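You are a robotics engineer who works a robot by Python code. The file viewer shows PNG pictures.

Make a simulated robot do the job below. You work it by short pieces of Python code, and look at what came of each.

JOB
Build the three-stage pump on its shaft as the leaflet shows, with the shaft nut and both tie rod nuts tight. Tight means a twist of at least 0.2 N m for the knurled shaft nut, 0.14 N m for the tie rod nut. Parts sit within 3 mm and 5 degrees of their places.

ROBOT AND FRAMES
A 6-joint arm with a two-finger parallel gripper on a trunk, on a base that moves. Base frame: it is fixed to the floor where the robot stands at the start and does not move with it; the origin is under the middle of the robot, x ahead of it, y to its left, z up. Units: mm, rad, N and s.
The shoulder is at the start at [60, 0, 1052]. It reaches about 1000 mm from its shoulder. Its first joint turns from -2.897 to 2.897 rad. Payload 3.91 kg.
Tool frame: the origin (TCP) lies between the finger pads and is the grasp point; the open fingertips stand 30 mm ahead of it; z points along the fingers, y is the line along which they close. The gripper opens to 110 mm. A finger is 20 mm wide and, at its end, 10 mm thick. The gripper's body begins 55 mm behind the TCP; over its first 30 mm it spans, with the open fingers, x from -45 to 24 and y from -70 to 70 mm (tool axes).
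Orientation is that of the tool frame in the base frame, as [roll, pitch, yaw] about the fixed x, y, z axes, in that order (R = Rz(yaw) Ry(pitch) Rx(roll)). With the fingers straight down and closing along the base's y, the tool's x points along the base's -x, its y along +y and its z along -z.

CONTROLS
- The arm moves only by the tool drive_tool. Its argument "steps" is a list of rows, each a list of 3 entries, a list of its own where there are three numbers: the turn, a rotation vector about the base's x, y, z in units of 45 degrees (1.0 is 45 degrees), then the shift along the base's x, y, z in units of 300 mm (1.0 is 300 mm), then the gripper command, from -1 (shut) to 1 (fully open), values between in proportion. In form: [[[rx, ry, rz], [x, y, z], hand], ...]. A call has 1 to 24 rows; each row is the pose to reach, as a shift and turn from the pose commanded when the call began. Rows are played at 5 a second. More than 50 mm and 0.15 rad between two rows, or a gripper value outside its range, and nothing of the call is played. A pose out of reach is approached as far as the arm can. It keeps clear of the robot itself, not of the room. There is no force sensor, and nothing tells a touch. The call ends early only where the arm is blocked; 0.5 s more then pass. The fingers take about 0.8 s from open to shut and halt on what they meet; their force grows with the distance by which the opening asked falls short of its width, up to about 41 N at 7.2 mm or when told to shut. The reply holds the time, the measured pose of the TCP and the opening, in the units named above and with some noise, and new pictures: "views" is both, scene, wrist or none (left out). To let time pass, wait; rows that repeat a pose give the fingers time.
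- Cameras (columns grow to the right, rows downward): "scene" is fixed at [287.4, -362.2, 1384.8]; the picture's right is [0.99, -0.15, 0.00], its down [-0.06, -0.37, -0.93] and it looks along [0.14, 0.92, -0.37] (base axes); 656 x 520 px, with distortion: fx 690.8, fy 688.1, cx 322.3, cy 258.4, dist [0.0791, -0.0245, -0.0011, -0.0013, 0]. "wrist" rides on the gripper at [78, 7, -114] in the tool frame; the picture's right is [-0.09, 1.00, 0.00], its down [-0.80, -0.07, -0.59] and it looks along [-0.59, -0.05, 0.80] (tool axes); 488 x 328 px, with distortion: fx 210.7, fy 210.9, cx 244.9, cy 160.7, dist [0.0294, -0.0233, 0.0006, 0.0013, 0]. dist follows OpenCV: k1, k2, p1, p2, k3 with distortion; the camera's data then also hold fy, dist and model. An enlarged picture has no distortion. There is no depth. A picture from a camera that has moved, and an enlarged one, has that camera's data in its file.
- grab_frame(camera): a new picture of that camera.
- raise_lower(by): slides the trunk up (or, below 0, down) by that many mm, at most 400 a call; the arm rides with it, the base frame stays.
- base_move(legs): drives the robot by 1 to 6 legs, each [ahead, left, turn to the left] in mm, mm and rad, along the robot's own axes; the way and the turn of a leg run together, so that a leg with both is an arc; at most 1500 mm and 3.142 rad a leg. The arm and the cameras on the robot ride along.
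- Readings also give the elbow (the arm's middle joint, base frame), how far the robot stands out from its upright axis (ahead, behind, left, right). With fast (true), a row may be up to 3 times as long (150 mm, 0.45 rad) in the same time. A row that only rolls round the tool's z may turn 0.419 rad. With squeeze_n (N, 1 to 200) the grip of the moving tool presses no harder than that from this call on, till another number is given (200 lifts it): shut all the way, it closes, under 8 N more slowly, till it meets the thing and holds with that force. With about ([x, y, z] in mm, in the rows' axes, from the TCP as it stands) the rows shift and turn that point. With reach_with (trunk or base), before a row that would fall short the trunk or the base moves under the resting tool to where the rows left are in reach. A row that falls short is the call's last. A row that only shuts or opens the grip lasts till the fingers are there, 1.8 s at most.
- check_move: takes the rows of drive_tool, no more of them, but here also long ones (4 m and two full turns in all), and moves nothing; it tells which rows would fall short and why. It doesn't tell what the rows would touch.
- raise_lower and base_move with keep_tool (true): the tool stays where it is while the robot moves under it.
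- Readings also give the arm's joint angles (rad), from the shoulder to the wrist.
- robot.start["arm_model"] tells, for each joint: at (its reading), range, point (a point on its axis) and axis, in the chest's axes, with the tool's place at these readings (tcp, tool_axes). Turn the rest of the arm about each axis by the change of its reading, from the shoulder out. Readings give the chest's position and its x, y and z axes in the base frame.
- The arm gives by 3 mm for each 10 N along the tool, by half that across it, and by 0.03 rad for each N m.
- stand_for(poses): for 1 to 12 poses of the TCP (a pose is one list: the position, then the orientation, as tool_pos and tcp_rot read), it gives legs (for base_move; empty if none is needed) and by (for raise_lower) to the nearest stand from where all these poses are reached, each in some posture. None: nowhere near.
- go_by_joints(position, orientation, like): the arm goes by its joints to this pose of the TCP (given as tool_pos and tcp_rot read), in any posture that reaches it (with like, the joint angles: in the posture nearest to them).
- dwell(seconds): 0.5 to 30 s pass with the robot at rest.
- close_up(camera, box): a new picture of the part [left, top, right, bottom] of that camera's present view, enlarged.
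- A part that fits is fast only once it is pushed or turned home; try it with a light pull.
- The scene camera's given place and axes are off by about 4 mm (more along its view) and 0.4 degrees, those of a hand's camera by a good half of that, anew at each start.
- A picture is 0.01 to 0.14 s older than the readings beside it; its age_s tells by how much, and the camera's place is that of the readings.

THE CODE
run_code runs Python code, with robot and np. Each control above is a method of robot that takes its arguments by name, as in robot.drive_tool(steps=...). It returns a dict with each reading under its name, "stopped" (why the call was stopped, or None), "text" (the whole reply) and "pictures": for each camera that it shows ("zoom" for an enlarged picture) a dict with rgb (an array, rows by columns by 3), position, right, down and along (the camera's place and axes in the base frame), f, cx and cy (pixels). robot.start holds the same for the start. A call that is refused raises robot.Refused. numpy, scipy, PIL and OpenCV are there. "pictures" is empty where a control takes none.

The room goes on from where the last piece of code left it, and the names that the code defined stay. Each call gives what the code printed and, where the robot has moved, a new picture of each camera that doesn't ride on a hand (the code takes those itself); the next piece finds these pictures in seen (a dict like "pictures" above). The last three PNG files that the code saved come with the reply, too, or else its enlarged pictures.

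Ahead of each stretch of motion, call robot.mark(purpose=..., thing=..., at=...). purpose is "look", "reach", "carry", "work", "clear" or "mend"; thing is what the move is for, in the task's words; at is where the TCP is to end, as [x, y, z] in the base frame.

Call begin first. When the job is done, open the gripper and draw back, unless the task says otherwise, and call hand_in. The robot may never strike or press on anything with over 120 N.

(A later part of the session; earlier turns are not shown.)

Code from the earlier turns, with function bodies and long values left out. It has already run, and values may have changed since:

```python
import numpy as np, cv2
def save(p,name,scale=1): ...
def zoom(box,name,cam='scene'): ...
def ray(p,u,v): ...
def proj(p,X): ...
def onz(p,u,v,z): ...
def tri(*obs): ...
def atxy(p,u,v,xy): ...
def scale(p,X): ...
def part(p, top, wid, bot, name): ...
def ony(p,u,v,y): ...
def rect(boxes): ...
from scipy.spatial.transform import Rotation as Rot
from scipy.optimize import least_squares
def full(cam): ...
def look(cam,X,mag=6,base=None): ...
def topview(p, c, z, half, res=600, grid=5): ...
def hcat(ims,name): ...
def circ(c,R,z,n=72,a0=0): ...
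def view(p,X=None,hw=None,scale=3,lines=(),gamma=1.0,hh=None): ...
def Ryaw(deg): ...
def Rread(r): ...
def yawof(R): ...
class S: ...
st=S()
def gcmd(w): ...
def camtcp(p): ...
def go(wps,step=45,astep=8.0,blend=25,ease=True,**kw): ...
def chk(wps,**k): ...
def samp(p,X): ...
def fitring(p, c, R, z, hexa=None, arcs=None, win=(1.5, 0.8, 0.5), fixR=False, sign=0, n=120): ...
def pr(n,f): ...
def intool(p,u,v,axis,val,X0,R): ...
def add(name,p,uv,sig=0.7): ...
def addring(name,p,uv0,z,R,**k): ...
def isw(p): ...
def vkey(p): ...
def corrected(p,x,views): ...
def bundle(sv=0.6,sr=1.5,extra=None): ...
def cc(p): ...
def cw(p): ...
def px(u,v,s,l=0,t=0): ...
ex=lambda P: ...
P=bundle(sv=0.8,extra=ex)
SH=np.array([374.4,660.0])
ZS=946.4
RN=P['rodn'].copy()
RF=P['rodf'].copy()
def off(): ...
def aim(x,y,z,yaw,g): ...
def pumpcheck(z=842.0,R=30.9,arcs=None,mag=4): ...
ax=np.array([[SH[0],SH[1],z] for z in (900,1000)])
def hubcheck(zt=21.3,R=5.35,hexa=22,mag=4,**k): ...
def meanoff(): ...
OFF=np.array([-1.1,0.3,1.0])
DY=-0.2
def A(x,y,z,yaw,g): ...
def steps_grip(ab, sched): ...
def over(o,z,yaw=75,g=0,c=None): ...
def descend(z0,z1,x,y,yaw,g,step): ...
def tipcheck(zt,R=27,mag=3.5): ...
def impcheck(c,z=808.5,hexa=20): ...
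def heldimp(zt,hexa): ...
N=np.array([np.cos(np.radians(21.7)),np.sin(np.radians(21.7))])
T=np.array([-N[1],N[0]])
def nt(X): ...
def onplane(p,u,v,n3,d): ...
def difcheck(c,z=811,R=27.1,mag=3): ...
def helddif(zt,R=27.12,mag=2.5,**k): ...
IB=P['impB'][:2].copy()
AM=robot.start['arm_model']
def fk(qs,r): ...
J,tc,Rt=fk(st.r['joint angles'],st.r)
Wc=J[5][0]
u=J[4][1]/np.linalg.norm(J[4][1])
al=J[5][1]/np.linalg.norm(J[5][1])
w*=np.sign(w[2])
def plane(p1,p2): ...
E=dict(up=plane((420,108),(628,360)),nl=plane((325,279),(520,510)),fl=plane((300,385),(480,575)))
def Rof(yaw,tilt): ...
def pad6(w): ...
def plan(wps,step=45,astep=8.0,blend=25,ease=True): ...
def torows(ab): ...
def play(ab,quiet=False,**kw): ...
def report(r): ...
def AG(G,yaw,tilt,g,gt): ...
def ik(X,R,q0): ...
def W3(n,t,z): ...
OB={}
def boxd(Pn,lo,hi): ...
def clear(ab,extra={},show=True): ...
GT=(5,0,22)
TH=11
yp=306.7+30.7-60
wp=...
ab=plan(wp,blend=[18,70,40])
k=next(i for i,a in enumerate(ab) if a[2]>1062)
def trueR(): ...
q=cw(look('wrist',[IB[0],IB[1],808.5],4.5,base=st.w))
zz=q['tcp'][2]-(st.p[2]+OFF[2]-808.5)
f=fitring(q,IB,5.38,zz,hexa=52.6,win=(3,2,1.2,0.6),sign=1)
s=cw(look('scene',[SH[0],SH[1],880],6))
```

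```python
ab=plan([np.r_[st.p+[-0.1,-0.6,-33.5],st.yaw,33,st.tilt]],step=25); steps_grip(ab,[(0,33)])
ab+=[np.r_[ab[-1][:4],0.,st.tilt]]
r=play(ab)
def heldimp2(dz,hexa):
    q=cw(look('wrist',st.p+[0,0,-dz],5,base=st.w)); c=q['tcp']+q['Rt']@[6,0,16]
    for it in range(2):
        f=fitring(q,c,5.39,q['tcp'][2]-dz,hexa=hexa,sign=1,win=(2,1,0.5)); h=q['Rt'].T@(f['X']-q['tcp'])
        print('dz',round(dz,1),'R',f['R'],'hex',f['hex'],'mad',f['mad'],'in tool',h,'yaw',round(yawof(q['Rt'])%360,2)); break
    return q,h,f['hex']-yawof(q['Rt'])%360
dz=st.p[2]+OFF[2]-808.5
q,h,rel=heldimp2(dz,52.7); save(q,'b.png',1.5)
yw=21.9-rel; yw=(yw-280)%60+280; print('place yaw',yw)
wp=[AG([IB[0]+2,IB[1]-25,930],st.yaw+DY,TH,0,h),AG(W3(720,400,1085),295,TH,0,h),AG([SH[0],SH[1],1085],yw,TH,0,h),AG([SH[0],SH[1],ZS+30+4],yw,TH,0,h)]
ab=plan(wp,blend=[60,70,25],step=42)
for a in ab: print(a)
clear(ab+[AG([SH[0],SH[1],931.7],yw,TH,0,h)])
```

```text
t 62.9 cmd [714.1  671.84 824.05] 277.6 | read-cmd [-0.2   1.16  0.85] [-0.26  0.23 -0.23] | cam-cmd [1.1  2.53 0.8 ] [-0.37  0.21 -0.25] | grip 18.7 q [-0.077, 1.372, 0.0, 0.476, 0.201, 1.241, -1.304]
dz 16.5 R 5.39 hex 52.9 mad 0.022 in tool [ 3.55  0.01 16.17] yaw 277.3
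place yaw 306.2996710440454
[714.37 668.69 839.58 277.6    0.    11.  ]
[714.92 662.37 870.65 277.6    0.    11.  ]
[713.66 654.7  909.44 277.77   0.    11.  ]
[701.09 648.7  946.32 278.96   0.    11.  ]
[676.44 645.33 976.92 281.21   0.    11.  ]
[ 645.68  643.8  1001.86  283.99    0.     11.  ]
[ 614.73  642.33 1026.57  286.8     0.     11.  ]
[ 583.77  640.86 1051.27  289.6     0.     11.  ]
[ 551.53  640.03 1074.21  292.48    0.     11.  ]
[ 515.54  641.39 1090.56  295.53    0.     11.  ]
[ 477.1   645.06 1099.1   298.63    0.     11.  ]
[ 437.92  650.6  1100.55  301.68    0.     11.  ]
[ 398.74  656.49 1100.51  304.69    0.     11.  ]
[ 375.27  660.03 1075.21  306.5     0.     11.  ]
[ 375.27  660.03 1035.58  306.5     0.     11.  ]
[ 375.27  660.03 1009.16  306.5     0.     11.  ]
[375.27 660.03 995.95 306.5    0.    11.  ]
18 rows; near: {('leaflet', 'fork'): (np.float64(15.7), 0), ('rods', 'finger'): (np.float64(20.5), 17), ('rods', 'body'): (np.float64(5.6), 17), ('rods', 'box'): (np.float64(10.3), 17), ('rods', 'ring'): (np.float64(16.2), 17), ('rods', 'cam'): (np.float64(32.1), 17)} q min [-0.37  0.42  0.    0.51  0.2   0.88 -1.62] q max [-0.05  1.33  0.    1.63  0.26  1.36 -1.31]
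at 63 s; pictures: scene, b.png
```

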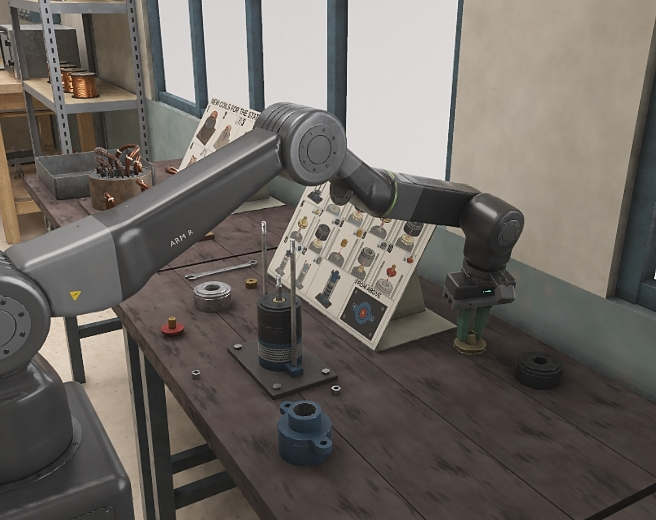

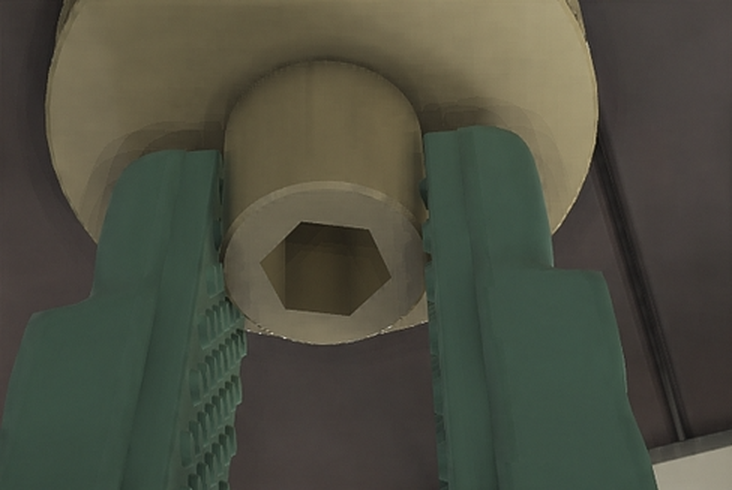

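```python
robot.mark(purpose='carry',thing='third impeller',at=[374.4,660,948])
r=play(ab)
q,h2,rel=heldimp2(dz,21.9)
zt=st.p[2]+OFF[2]-dz
s=cw(look('scene',[SH[0],SH[1],960],6))
view(s,scale=1.8,lines=[ax,circ(SH,28,zt-29,144),circ(SH,10,zt)]).save('a.png')
f=fitring(s,SH,5.37,zt,hexa=21.9,sign=1); pr('scene hub',f)
q=cw(look('wrist',[SH[0],SH[1],901],3,base=st.w)); save(q,'b.png',2)
g=fitring(q,SH,27.1,q['tcp'][2]-(st.p[2]+OFF[2]-901),arcs=[(230,400)]); pr('ring',g); print('ring - hub',g['X'][:2]-(q['tcp']+q['Rt']@h2)[:2])
```

```text
t 66.7 cmd [375.27 660.03 995.95] 306.5 | read-cmd [-1.67  1.67  2.45] [ 0.07  0.01 -0.48] | cam-cmd [-3.06  0.99  1.27] [-0.06  0.03 -0.36] | grip 18.7 q [-0.372, 0.543, 0.0, 1.588, 0.239, 0.995, -1.58]
dz 16.5 R 5.4 hex 21.6 mad 0.025 in tool [ 3.58  0.02 16.16] yaw 306.13
scene hub [375.15 662.12 980.4 ] R 5.22 hex 20.0 n 87 mad 0.145
ring [375.53 659.86 901.27] R 27.87 hex 0.0 n 57 mad 0.21
ring - hub [ 3.09 -0.79]
at 67 s; pictures: scene, a.png, b.png
```

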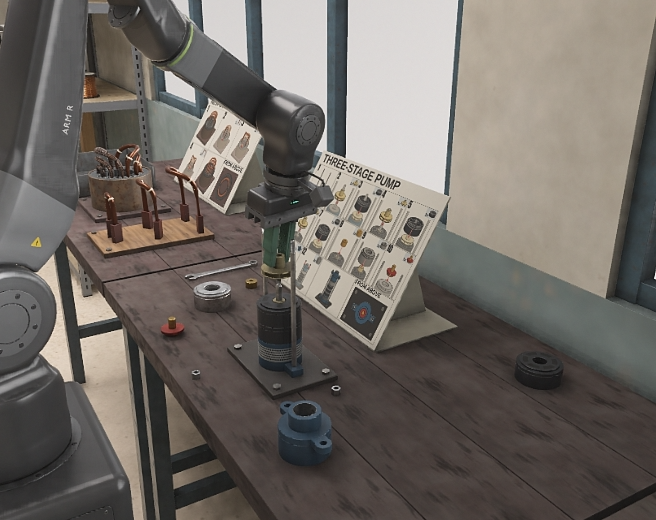

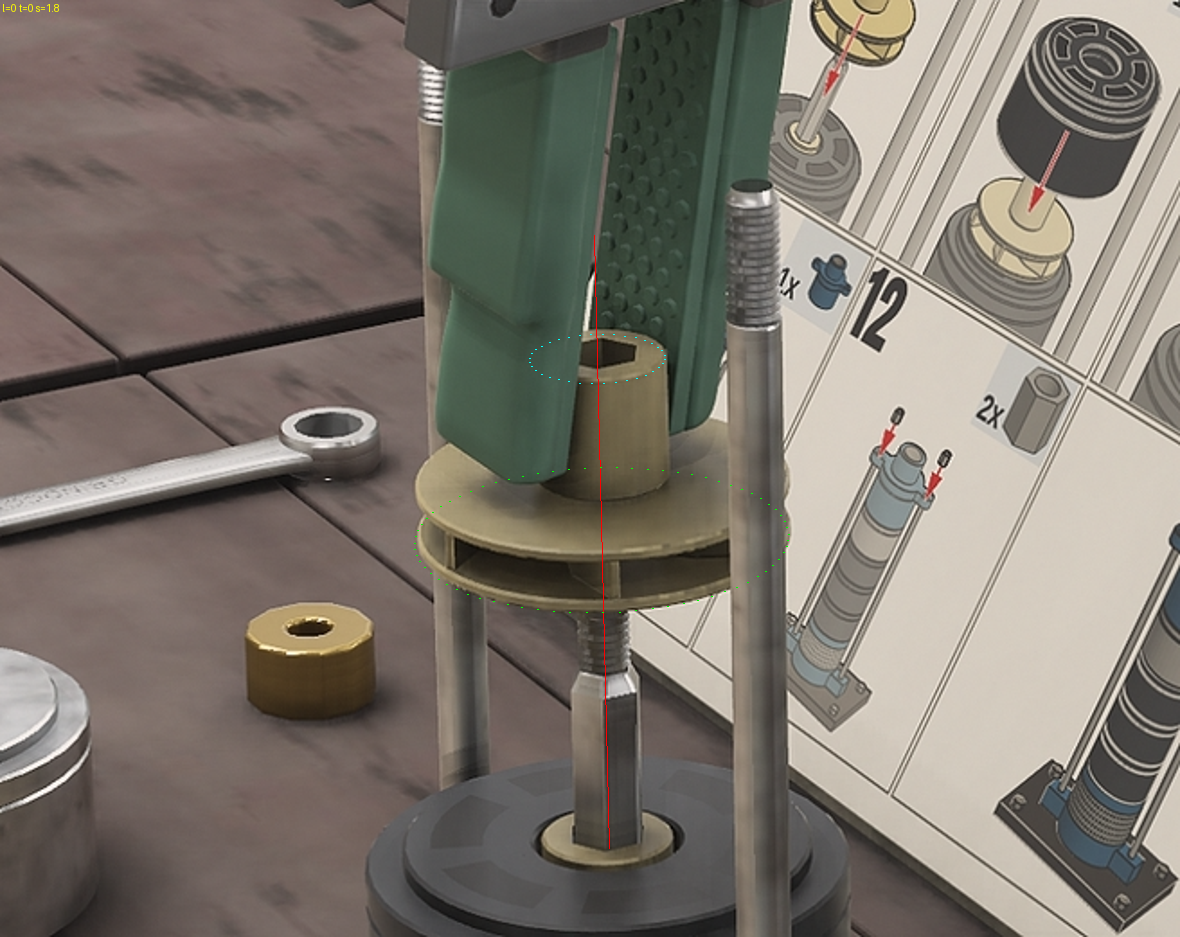

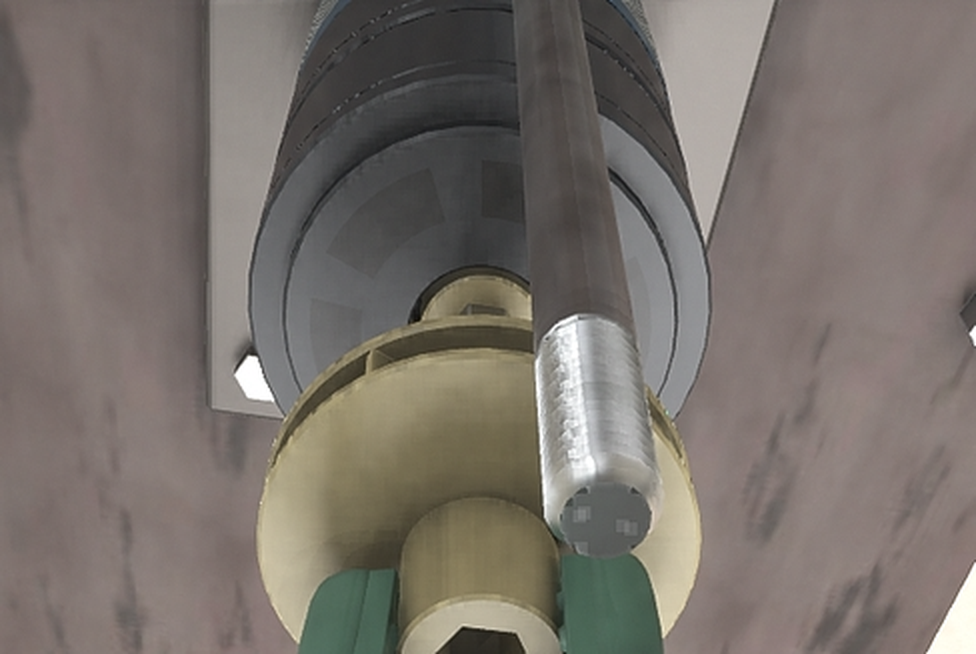

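```python
def locate(wobs,sobs):
    # wobs: (wrist picture, uv, world point); sobs: (scene picture, uv, tool point). Returns the true TCP.
    W=wobs[0][0]
    def res(v):
        d=v[:3]; out=[(proj(p,np.array(X)-d)[0]-uv)*scale(p,X)/0.1 for p,uv,X in wobs]
        out+=[(proj(p,W['tcp']+d+W['Rt']@np.array(pt))[0]-uv)*scale(p,W['tcp'])/0.15 for p,uv,pt in sobs]
        return np.concatenate(out+[(W['tcp']+d-st.p-OFF)/1.0])
    o=least_squares(res,np.zeros(3)); X=W['tcp']+o.x; print('true tcp',X,'minus cmd',X-st.p,'res',o.fun); return X
g=fitring(q,onz(q,605/2,520/2,1023.5),3.0,1023.5,win=(0.8,0.4)); pr('rod',g)
uvh=px(601,353,1.8)
X=locate([(q,g['uv'],RN)],[(s,uvh,h2)])
print('hub',X+q['Rt']@h2)
view(q,scale=2,lines=[circ(np.r_[SH,0]-(X-q['tcp']),31,901-(X-q['tcp'])[2]-0.5,144),circ(np.r_[SH,0]-(X-q['tcp']),10,901.7-(X-q['tcp'])[2]),circ(np.r_[SH,0]-(X-q['tcp']),37,897.5-(X-q['tcp'])[2],144)]).save('b.png')
```

```text
rod [ 390.86  613.89 1023.5 ] R 2.97 hex 0.0 n 120 mad 0.029
true tcp [374.59 660.26 997.98] minus cmd [-0.67  0.23  2.02] res [ 0.54  0.69 -1.19 -0.5   0.43 -0.07  1.02]
hub [374.82 659.89 981.43]
at 67 s; pictures: b.png
```

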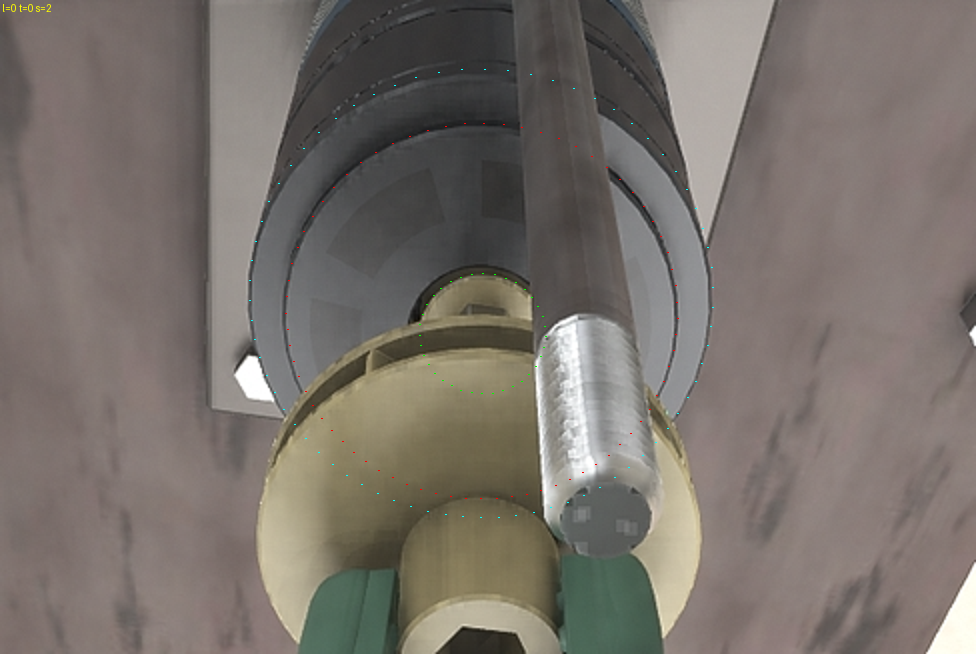

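```python
x,y,z=st.p[0]-0.3,st.p[1]+0.1,st.p[2]
r=play([np.array([x,y,z-dz_,st.yaw+0.2,0,st.tilt]) for dz_ in (3,9,15,21,27,34,41,46,48.5,49.6)])
s=cw(look('scene',[SH[0],SH[1],960],4.5))
view(s,scale=1.8,gamma=0.8,lines=[circ(SH,28,902.7,144),circ(SH,10,931.7)]).save('a.png')
```

```text
t 68.8 cmd [374.97 660.13 946.35] 306.7 | read-cmd [-2.07  0.67  3.25] [-0.1   0.04 -0.31] | cam-cmd [-0.71 -0.14  3.91] [-0.3   0.02 -0.1 ] | grip 18.7 q [-0.372, 0.63, 0.0, 1.621, 0.258, 0.883, -1.621]
at 69 s; pictures: scene, a.png
```

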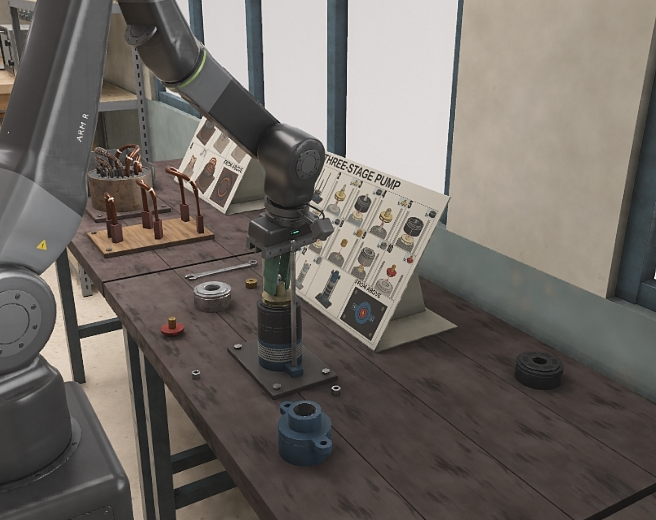

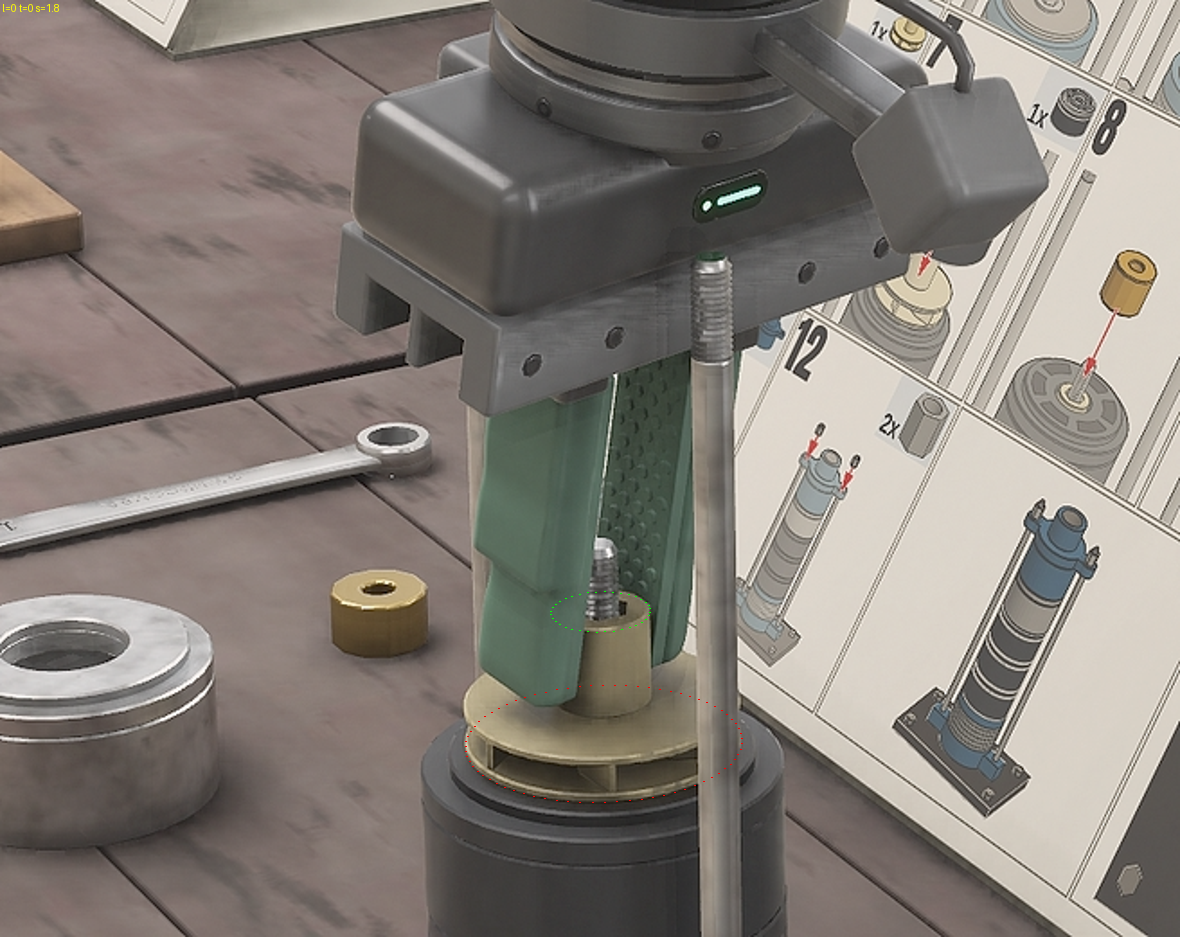

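```python
D3=P['dif3'][:2].copy()
wp=[(st.p[0],st.p[1],1080,st.yaw,33,st.tilt),np.r_[W3(760,290,1020)-OFF,265,94,0],A(D3[0]-10,D3[1]-2,905,255,94),A(D3[0],D3[1],862,255,94)]
ab=plan(wp,blend=[18,80,25]); k=next(i for i,a in enumerate(ab) if a[2]>1062); steps_grip(ab,[(0,33),(k+1,94)])
for a in ab: print(a)
clear(ab+[A(D3[0],D3[1],826,255,86)])
print(robot.check_move(steps=torows(ab[-23:]+[A(D3[0],D3[1],826,255,86)]))['text'])
```

```text
[374.97 660.13 964.22 306.7   33.    11.  ]
[374.97 660.13 999.95 306.7   33.    11.  ]
[ 374.97  660.13 1044.62  306.7    33.     11.  ]
[ 390.7   652.44 1075.73  303.78   33.     10.23]
[ 429.69  633.38 1065.17  296.56   94.      8.33]
[ 468.69  614.33 1054.6   289.33   94.      6.42]
[ 507.68  595.28 1044.03  282.11   94.      4.51]
[ 546.78  576.71 1033.05  275.     94.      2.65]
[ 586.52  562.56 1018.54  268.97   94.      1.21]
[626.19 554.32 999.87 264.43  94.     0.32]
[664.78 552.14 977.59 261.49  94.     0.  ]
[702.43 553.22 953.57 259.42  94.     0.  ]
[740.05 554.34 929.53 257.38  94.     0.  ]
[775.43 555.59 902.71 255.51  94.     0.  ]
[786.65 556.86 875.49 255.2   94.     0.  ]
[790.02 557.53 861.   255.2   94.     0.  ]
17 rows; near: {('rods', 'finger'): (np.float64(8.1), 5), ('rods', 'body'): (np.float64(7.3), 0), ('rods', 'box'): (np.float64(10.0), 0), ('rods', 'ring'): (np.float64(24.2), 0), ('wall', 'finger'): (np.float64(29.6), 15), ('wall', 'body'): (np.float64(32.1), 15)} q min [-0.37  0.44  0.    0.09  0.01  0.92 -1.61] q max [ 0.05  1.56  0.    1.61  0.25  1.54 -0.98]
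every row is in reach
at 69 s; pictures: scene
```

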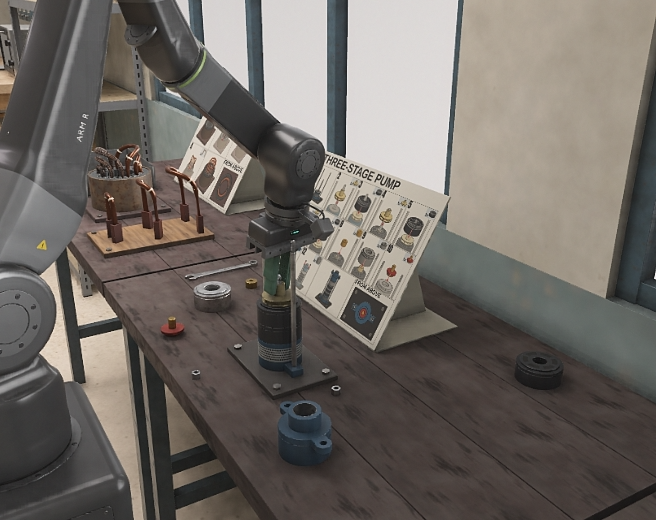

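```python
wp=[(st.p[0],st.p[1],1088,st.yaw,33,st.tilt),np.r_[W3(770,290,1035)-OFF,265,94,0],A(D3[0]-14,D3[1]-3,905,255,94),A(D3[0],D3[1],862,255,94)]
ab=plan(wp,blend=[18,80,25]); steps_grip(ab,[(0,33),(7,94)])
clear(ab)
robot.mark(purpose='clear',thing='third impeller',at=[374.4,660,1080])
play([np.r_[st.p,st.yaw,33.,st.tilt]],quiet=True)
robot.mark(purpose='reach',thing='third diffuser',at=[float(D3[0]),float(D3[1]),826])
r=play(ab)
q,f=difcheck(D3); save(st.w,'b.png',1.5)
s=cw(look('scene',[SH[0],SH[1],915],6))
view(s,[SH[0],SH[1],920],160,3,hh=160,gamma=0.8,lines=[circ(SH,28,902.7,144),circ(SH,9.7,931.7)]).save('a.png')
```

```text
17 rows; near: {('rods', 'finger'): (np.float64(21.2), 0), ('rods', 'body'): (np.float64(7.2), 0), ('rods', 'box'): (np.float64(10.0), 0), ('rods', 'ring'): (np.float64(23.8), 0), ('wall', 'finger'): (np.float64(29.6), 16), ('wall', 'body'): (np.float64(32.1), 16)} q min [-0.37  0.43  0.    0.09  0.01  0.92 -1.61] q max [ 0.05  1.51  0.    1.61  0.25  1.54 -0.98]
t 73.6 cmd [790.02 557.53 861.  ] 255.2 | read-cmd [-0.32  0.57  1.2 ] [ 0.15  0.11 -0.05] | cam-cmd [0.69 1.16 0.79] [-0.07  0.25 -0.01] | grip 94.7 q [0.051, 1.51, 0.0, 0.091, 0.01, 1.543, -0.984]
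hole [789.47 558.05 810.79] R 11.2 hex 0.0 n 120 mad 0.062
dif [789.65 558.42 810.79] R 27.13 hex 0.0 n 120 mad 0.065
   in tool [ 0.42  0.75 51.01]
at 74 s; pictures: scene, b.png, a.png
```

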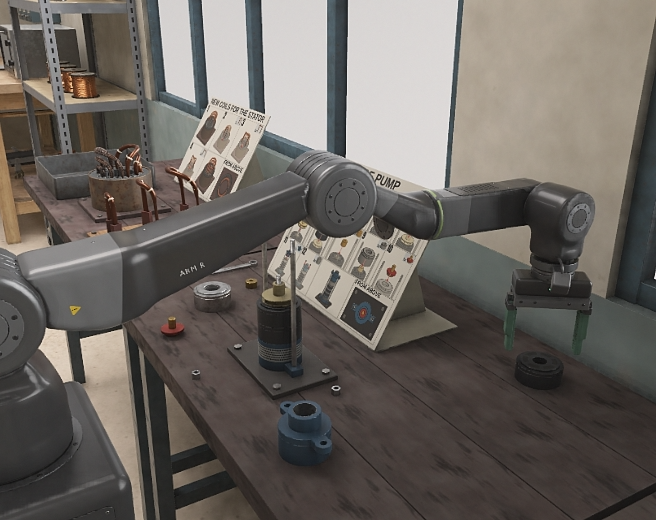

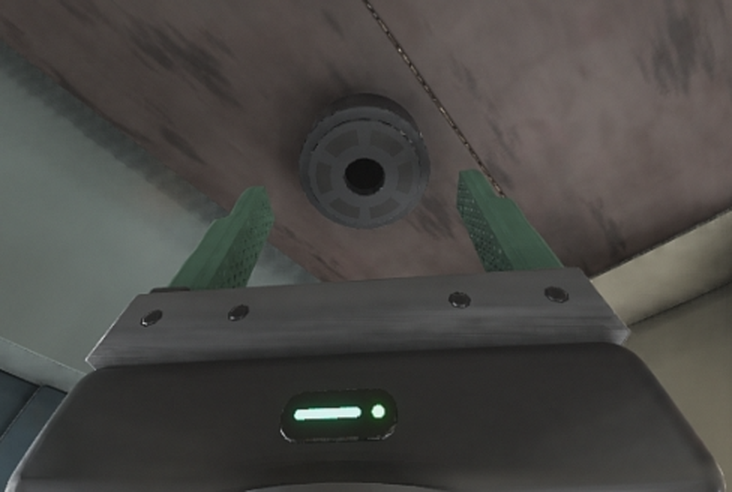

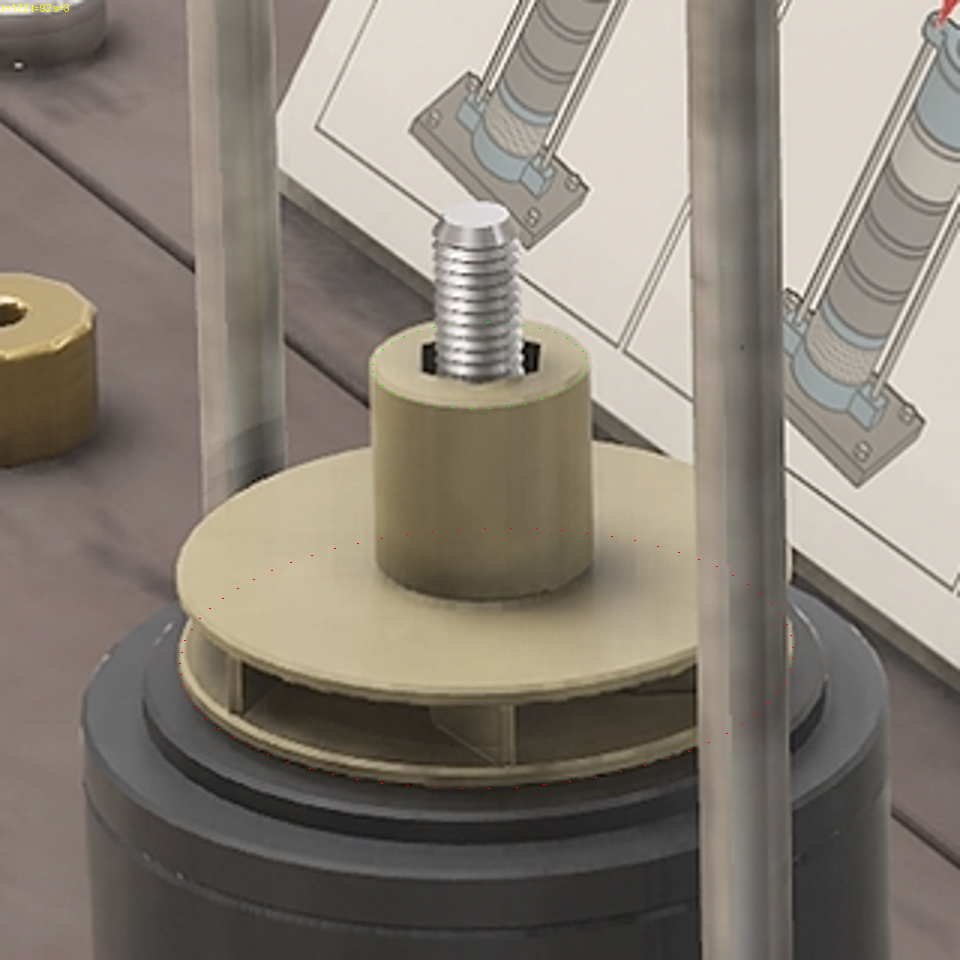

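```python
d=f['X'][:2]-q['tcp'][:2]; print(d)
ab=plan([(st.p[0]+d[0]*0.7,st.p[1]+d[1]*0.7,st.p[2]-36,st.yaw,86)],step=30); steps_grip(ab,[(0,86)])
ab+=[np.r_[ab[-1][:4],0.]]
r=play(ab)
q,h=helddif(15); save(q,'c.png',1.5)
assert abs(r['grip_width']-72)<1.5 and np.hypot(*h[:2])<2 and abs(h[2]-15)<2
wp=[(st.p[0]-6,st.p[1]-1,885,st.yaw,0),A(500,640,1105,255,0),over(h,1108,255),over(h,ZS+h[2]-1.5,255)]
ab=plan(wp,blend=[35,70,28],step=42)
for a in ab: print(a)
clear(ab); t=robot.check_move(steps=torows(ab))['text']; print(t); assert 'every row' in t
robot.mark(purpose='carry',thing='third diffuser',at=[374.4,660,946])
r=play(ab)
q,e=tipcheck(h[2]); save(q,'b.png',2)
s=cw(look('scene',[SH[0],SH[1],960],4)); view(s,scale=1.6,gamma=0.7).save('a.png')
```

```text
[-1.05 -0.27]
t 75.7 cmd [789.28 557.34 825.  ] 255.2 | read-cmd [0.12 1.36 2.  ] [-0.24 -0.03 -0.11] | cam-cmd [-0.18 -0.09  1.83] [-0.28  0.   -0.02] | grip 72.7 q [0.049, 1.55, 0.0, 0.101, 0.007, 1.489, -0.983]
zt 15 R 27.03 mad 0.071 in tool [ 0.41 -0.14 15.  ]
zt 15.42 R 27.12 mad 0.073 in tool [ 0.15 -0.17 15.43]
[787.7  557.08 840.81 255.2    0.     0.  ]
[782.37 557.3  872.01 255.2    0.     0.  ]
[759.52 563.37 903.32 255.2    0.     0.  ]
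[729.01 572.38 927.12 255.2    0.     0.  ]
[698.45 581.4  950.84 255.2    0.     0.  ]
[667.89 590.43 974.55 255.2    0.     0.  ]
[637.34 599.46 998.27 255.2    0.     0.  ]
[ 606.78  608.48 1021.98  255.2     0.      0.  ]
[ 576.22  617.51 1045.7   255.2     0.      0.  ]
[ 545.47  626.52 1069.17  255.2     0.      0.  ]
[ 511.92  635.22 1088.46  255.2     0.      0.  ]
[ 475.15  643.21 1100.94  255.2     0.      0.  ]
[ 436.37  650.1  1105.54  255.2     0.      0.  ]
[ 397.17  656.39 1106.09  255.2     0.      0.  ]
[ 375.37  659.89 1078.49  255.2     0.      0.  ]
[ 375.37  659.89 1038.77  255.2     0.      0.  ]
[375.37 659.89 999.05 255.2    0.     0.  ]
[375.37 659.89 972.57 255.2    0.     0.  ]
[375.37 659.89 959.33 255.2    0.     0.  ]
19 rows; near: {('rods', 'finger'): (np.float64(22.0), 18), ('rods', 'body'): (np.float64(12.4), 18), ('rods', 'box'): (np.float64(9.8), 18), ('wall', 'body'): (np.float64(33.7), 0)} q min [-0.47  0.43  0.    0.14  0.01  0.88 -0.98] q max [ 0.05  1.51  0.    1.65  0.01  1.5  -0.47]
every row is in reach
t 79.9 cmd [375.37 659.89 959.33] 255.2 | read-cmd [-0.17  0.01  1.97] [-0.34  0.07 -0.17] | cam-cmd [-0.59  0.65  0.87] [-0.28  0.1  -0.06] | grip 72.7 q [-0.461, 0.609, 0.0, 1.648, 0.01, 0.885, -0.478]
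held [374.86 660.32 944.77] R 27.14 hex 0.0 n 120 mad 0.054
   held in tool [ 0.11 -0.13 15.43]
tip [374.03 660.03 946.27] R 3.01 hex 0.0 n 120 mad 0.024
   tip in tool [ 0.62  0.59 13.93]  tip-held world [-0.82 -0.29]
at 80 s; pictures: scene, c.png, b.png, a.png
```

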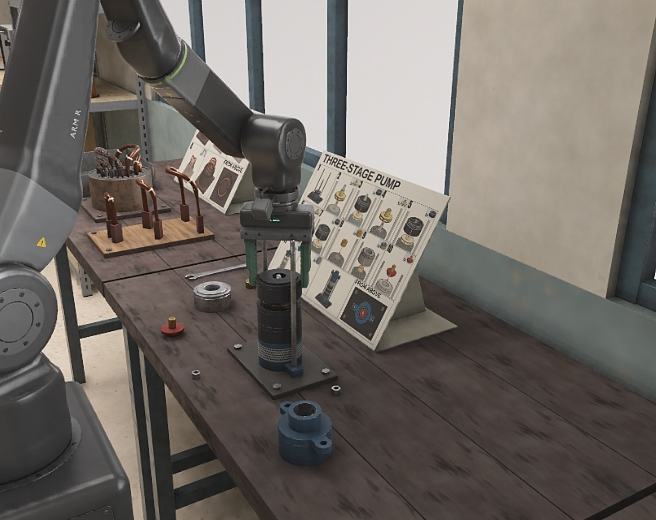

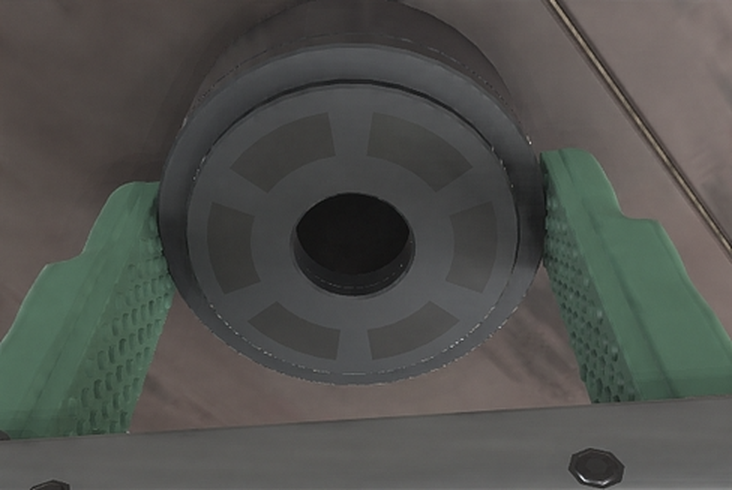

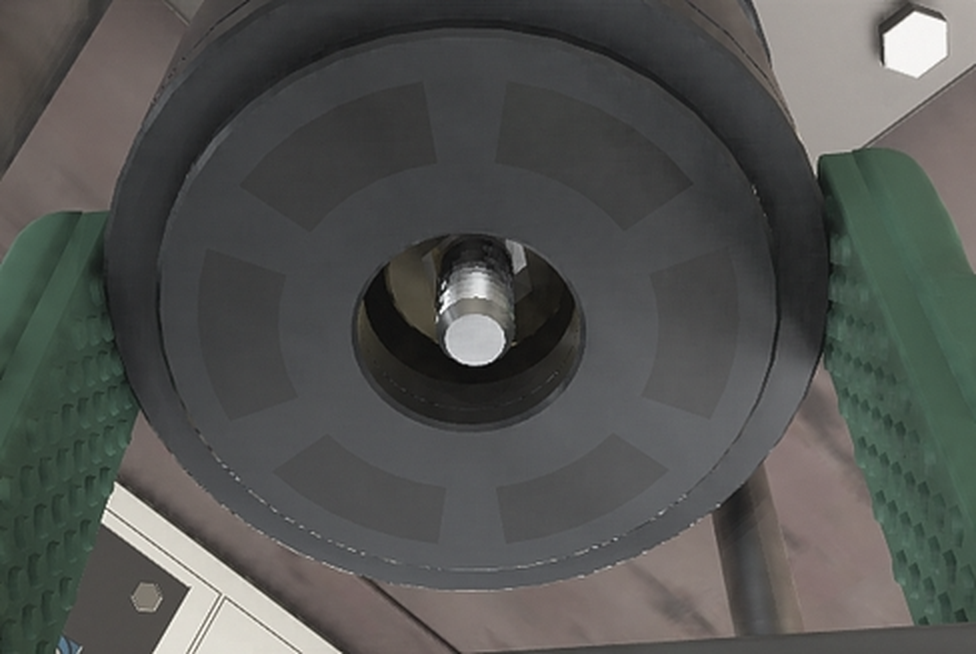

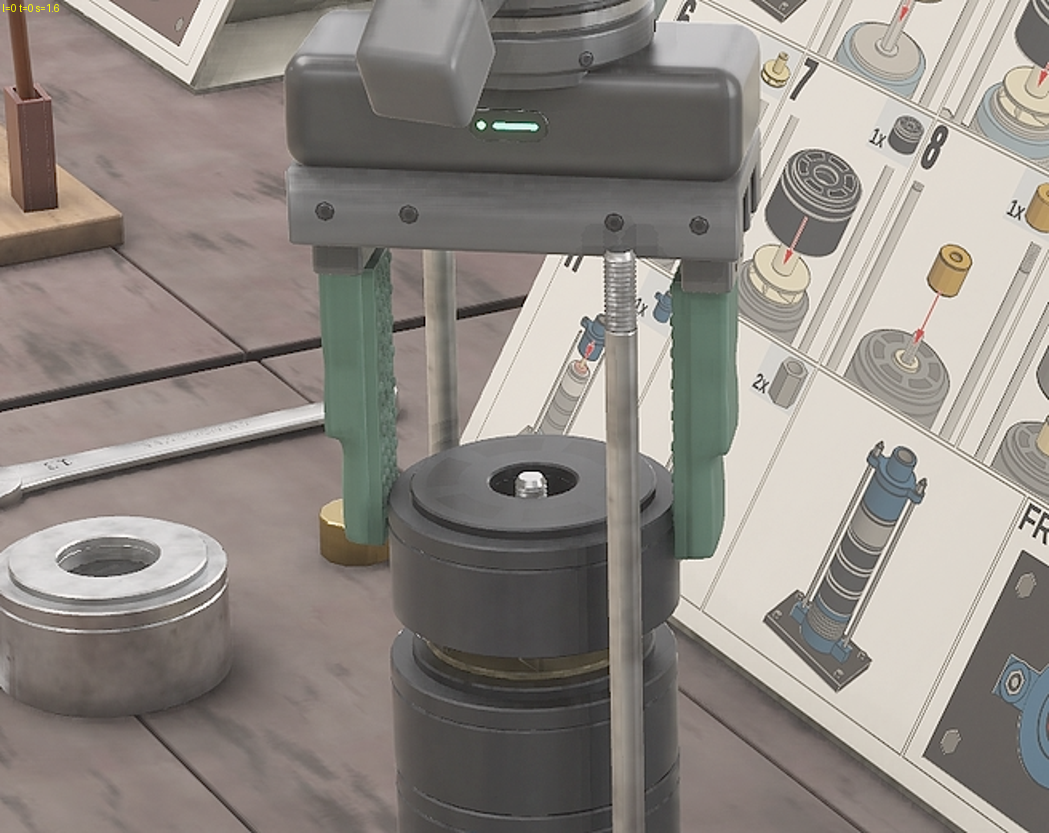

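```python
x,y,z=st.p[0]+e[0]*0.85,st.p[1]+e[1]*0.85,st.p[2]
r=play([np.array([x,y,z-dz_,st.yaw,0]) for dz_ in (2,6,10,13,14.8)])
q,h=helddif(15.4); save(q,'b.png',1.5)
s=cw(look('scene',[SH[0],SH[1],905],6)); view(s,scale=1.8,gamma=0.6,lines=[circ(SH,37,898.5,144),circ(SH,37,927,144)]).save('a.png')
SN=P['snut'][:2].copy()
s=cw(look('scene',[SN[0],SN[1],790],6)); view(s,[SN[0],SN[1],787],60,6,lines=[circ(SN,12.5,792.8),circ(SN,12.5,778.4)]).save('c.png')
```

```text
t 81.1 cmd [374.67 659.64 944.53] 255.2 | read-cmd [-0.57  1.76  2.87] [-0.23  0.04 -0.11] | cam-cmd [-0.5   1.99  0.92] [-0.21  0.18  0.05] | grip 72.7 q [-0.463, 0.635, 0.0, 1.656, 0.01, 0.848, -0.476]
zt 15.4 R 27.13 mad 0.064 in tool [ 0.13 -0.14 15.4 ]
zt 15.35 R 27.12 mad 0.063 in tool [ 0.16 -0.14 15.36]
at 81 s; pictures: scene, b.png, a.png, c.png
```

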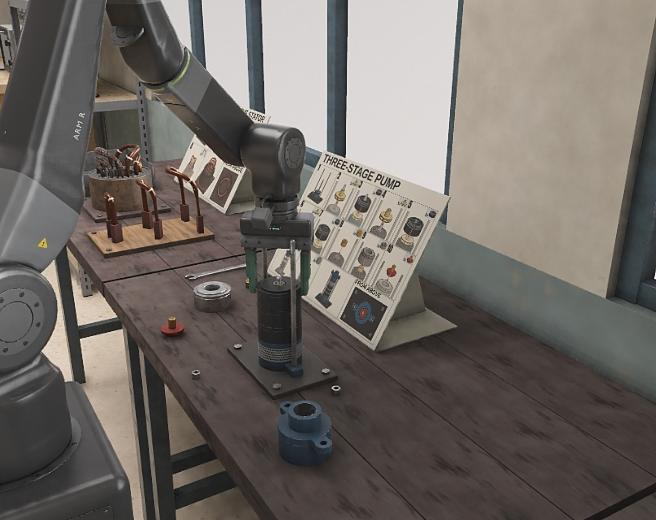

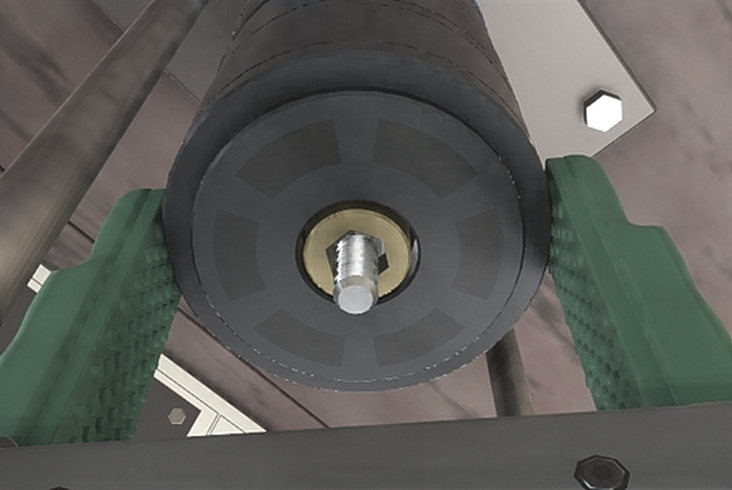

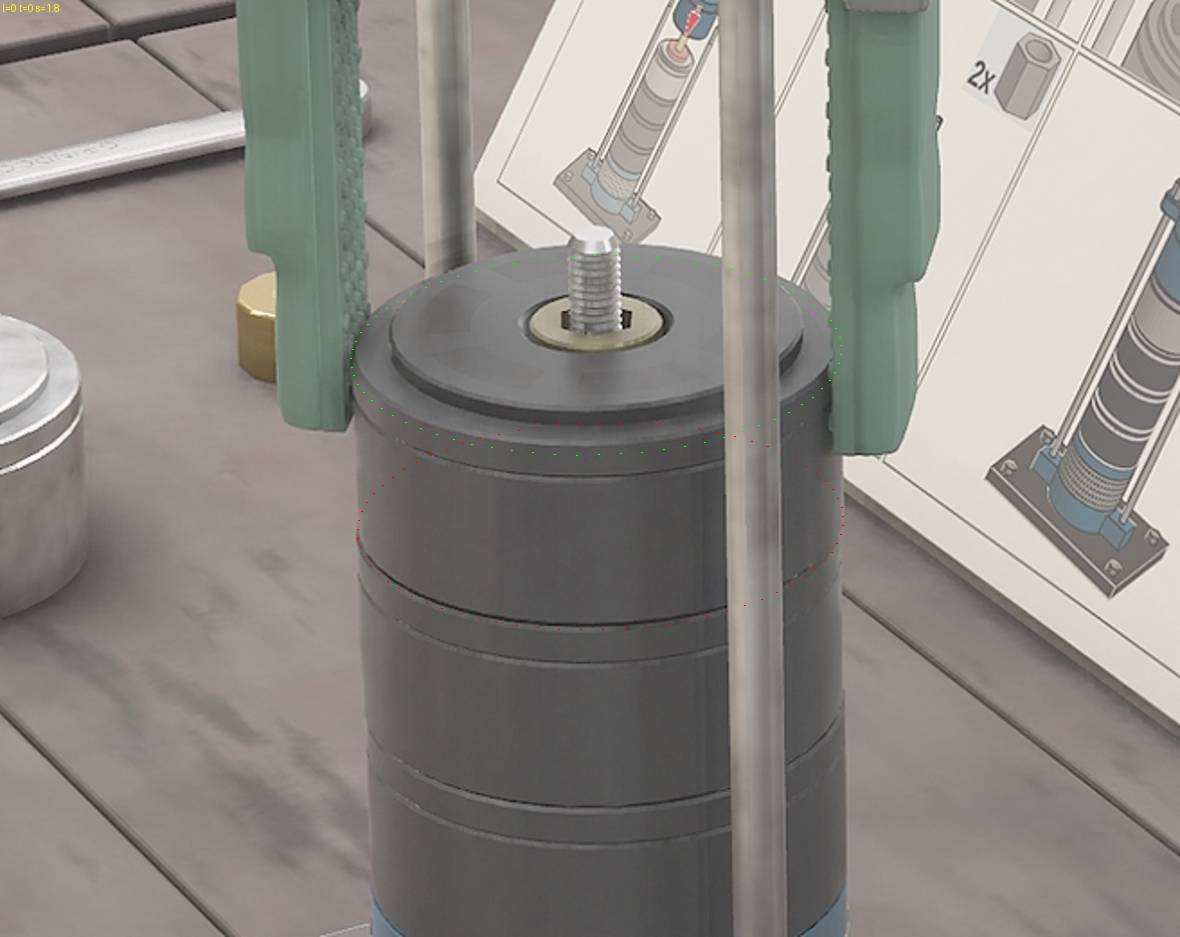

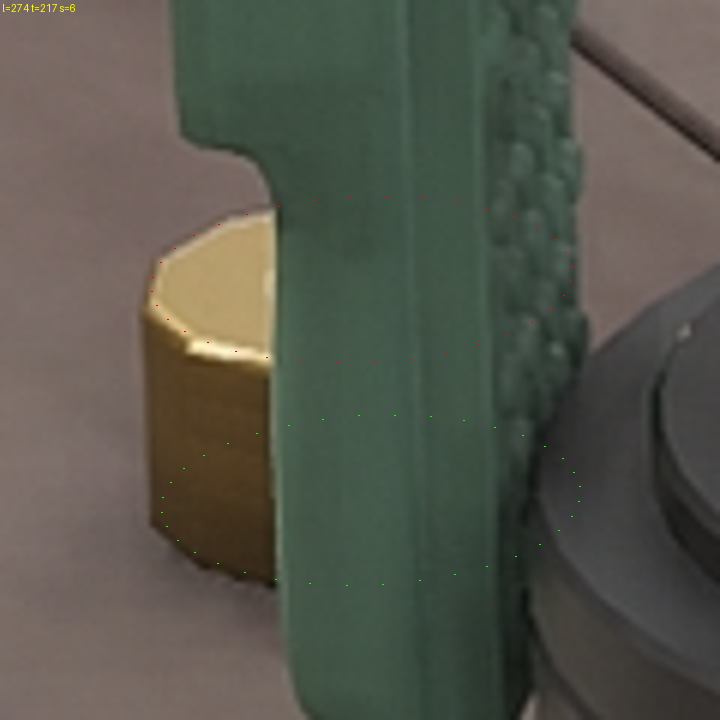

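```python
wp=[(st.p[0],st.p[1],1085,st.yaw,86),A(355,900,1060,310,46),A(SN[0],SN[1],930,325,46),A(SN[0],SN[1],846,325,46)]
ab=plan(wp,blend=[22,70,40]); k=next(i for i,a in enumerate(ab) if a[2]>1062); steps_grip(ab,[(0,86),(k+1,46)])
clear(ab+[A(SN[0],SN[1],815,325,40)])
robot.mark(purpose='clear',thing='third diffuser',at=[374.4,660,1080])
play([np.r_[st.p,st.yaw,86.]],quiet=True)
robot.mark(purpose='reach',thing='knurled shaft nut',at=[float(SN[0]),float(SN[1]),815])
r=play(ab)
q=cw(look('wrist',[SN[0],SN[1],790],5,base=st.w)); save(q,'b.png',2)
zz=q['tcp'][2]-(st.p[2]+OFF[2]-792.8)
f=fitring(q,SN,4.0,zz,win=(3,2,1,0.5),sign=1); pr('bore',f); print('rel',f['X']-q['tcp'])
topview(q,f['X'],zz,16,640).save('c.png')
s=cw(look('scene',[SH[0],SH[1],905],6)); view(s,scale=1.6,gamma=0.6,lines=[circ(SH,37,898.5,144),circ(SH,37,927,144)]).save('a.png')
```

```text
18 rows; near: {('rods', 'finger'): (np.float64(24.7), 0), ('rods', 'body'): (np.float64(11.9), 0), ('rods', 'box'): (np.float64(9.2), 0), ('rods', 'ring'): (np.float64(32.0), 0)} q min [-0.82  0.43  0.    0.71  0.01  0.89 -1.34] q max [-0.46  1.28  0.    1.65  0.01  1.35 -0.47]
t 85.7 cmd [345.66 998.65 845.  ] 325.2 | read-cmd [-0.86  1.95  2.1 ] [ 0.19  0.22 -0.15] | cam-cmd [-0.44 -0.07  1.03] [-0.06  0.08 -0.13] | grip 45.7 q [-0.815, 1.239, 0.0, 0.717, 0.01, 1.175, -1.342]
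bore [344.33 996.01 792.83] R 5.28 hex 0.0 n 120 mad 0.065
rel [ -0.89  -2.57 -53.2 ]
at 86 s; pictures: scene, b.png, c.png, a.png
```

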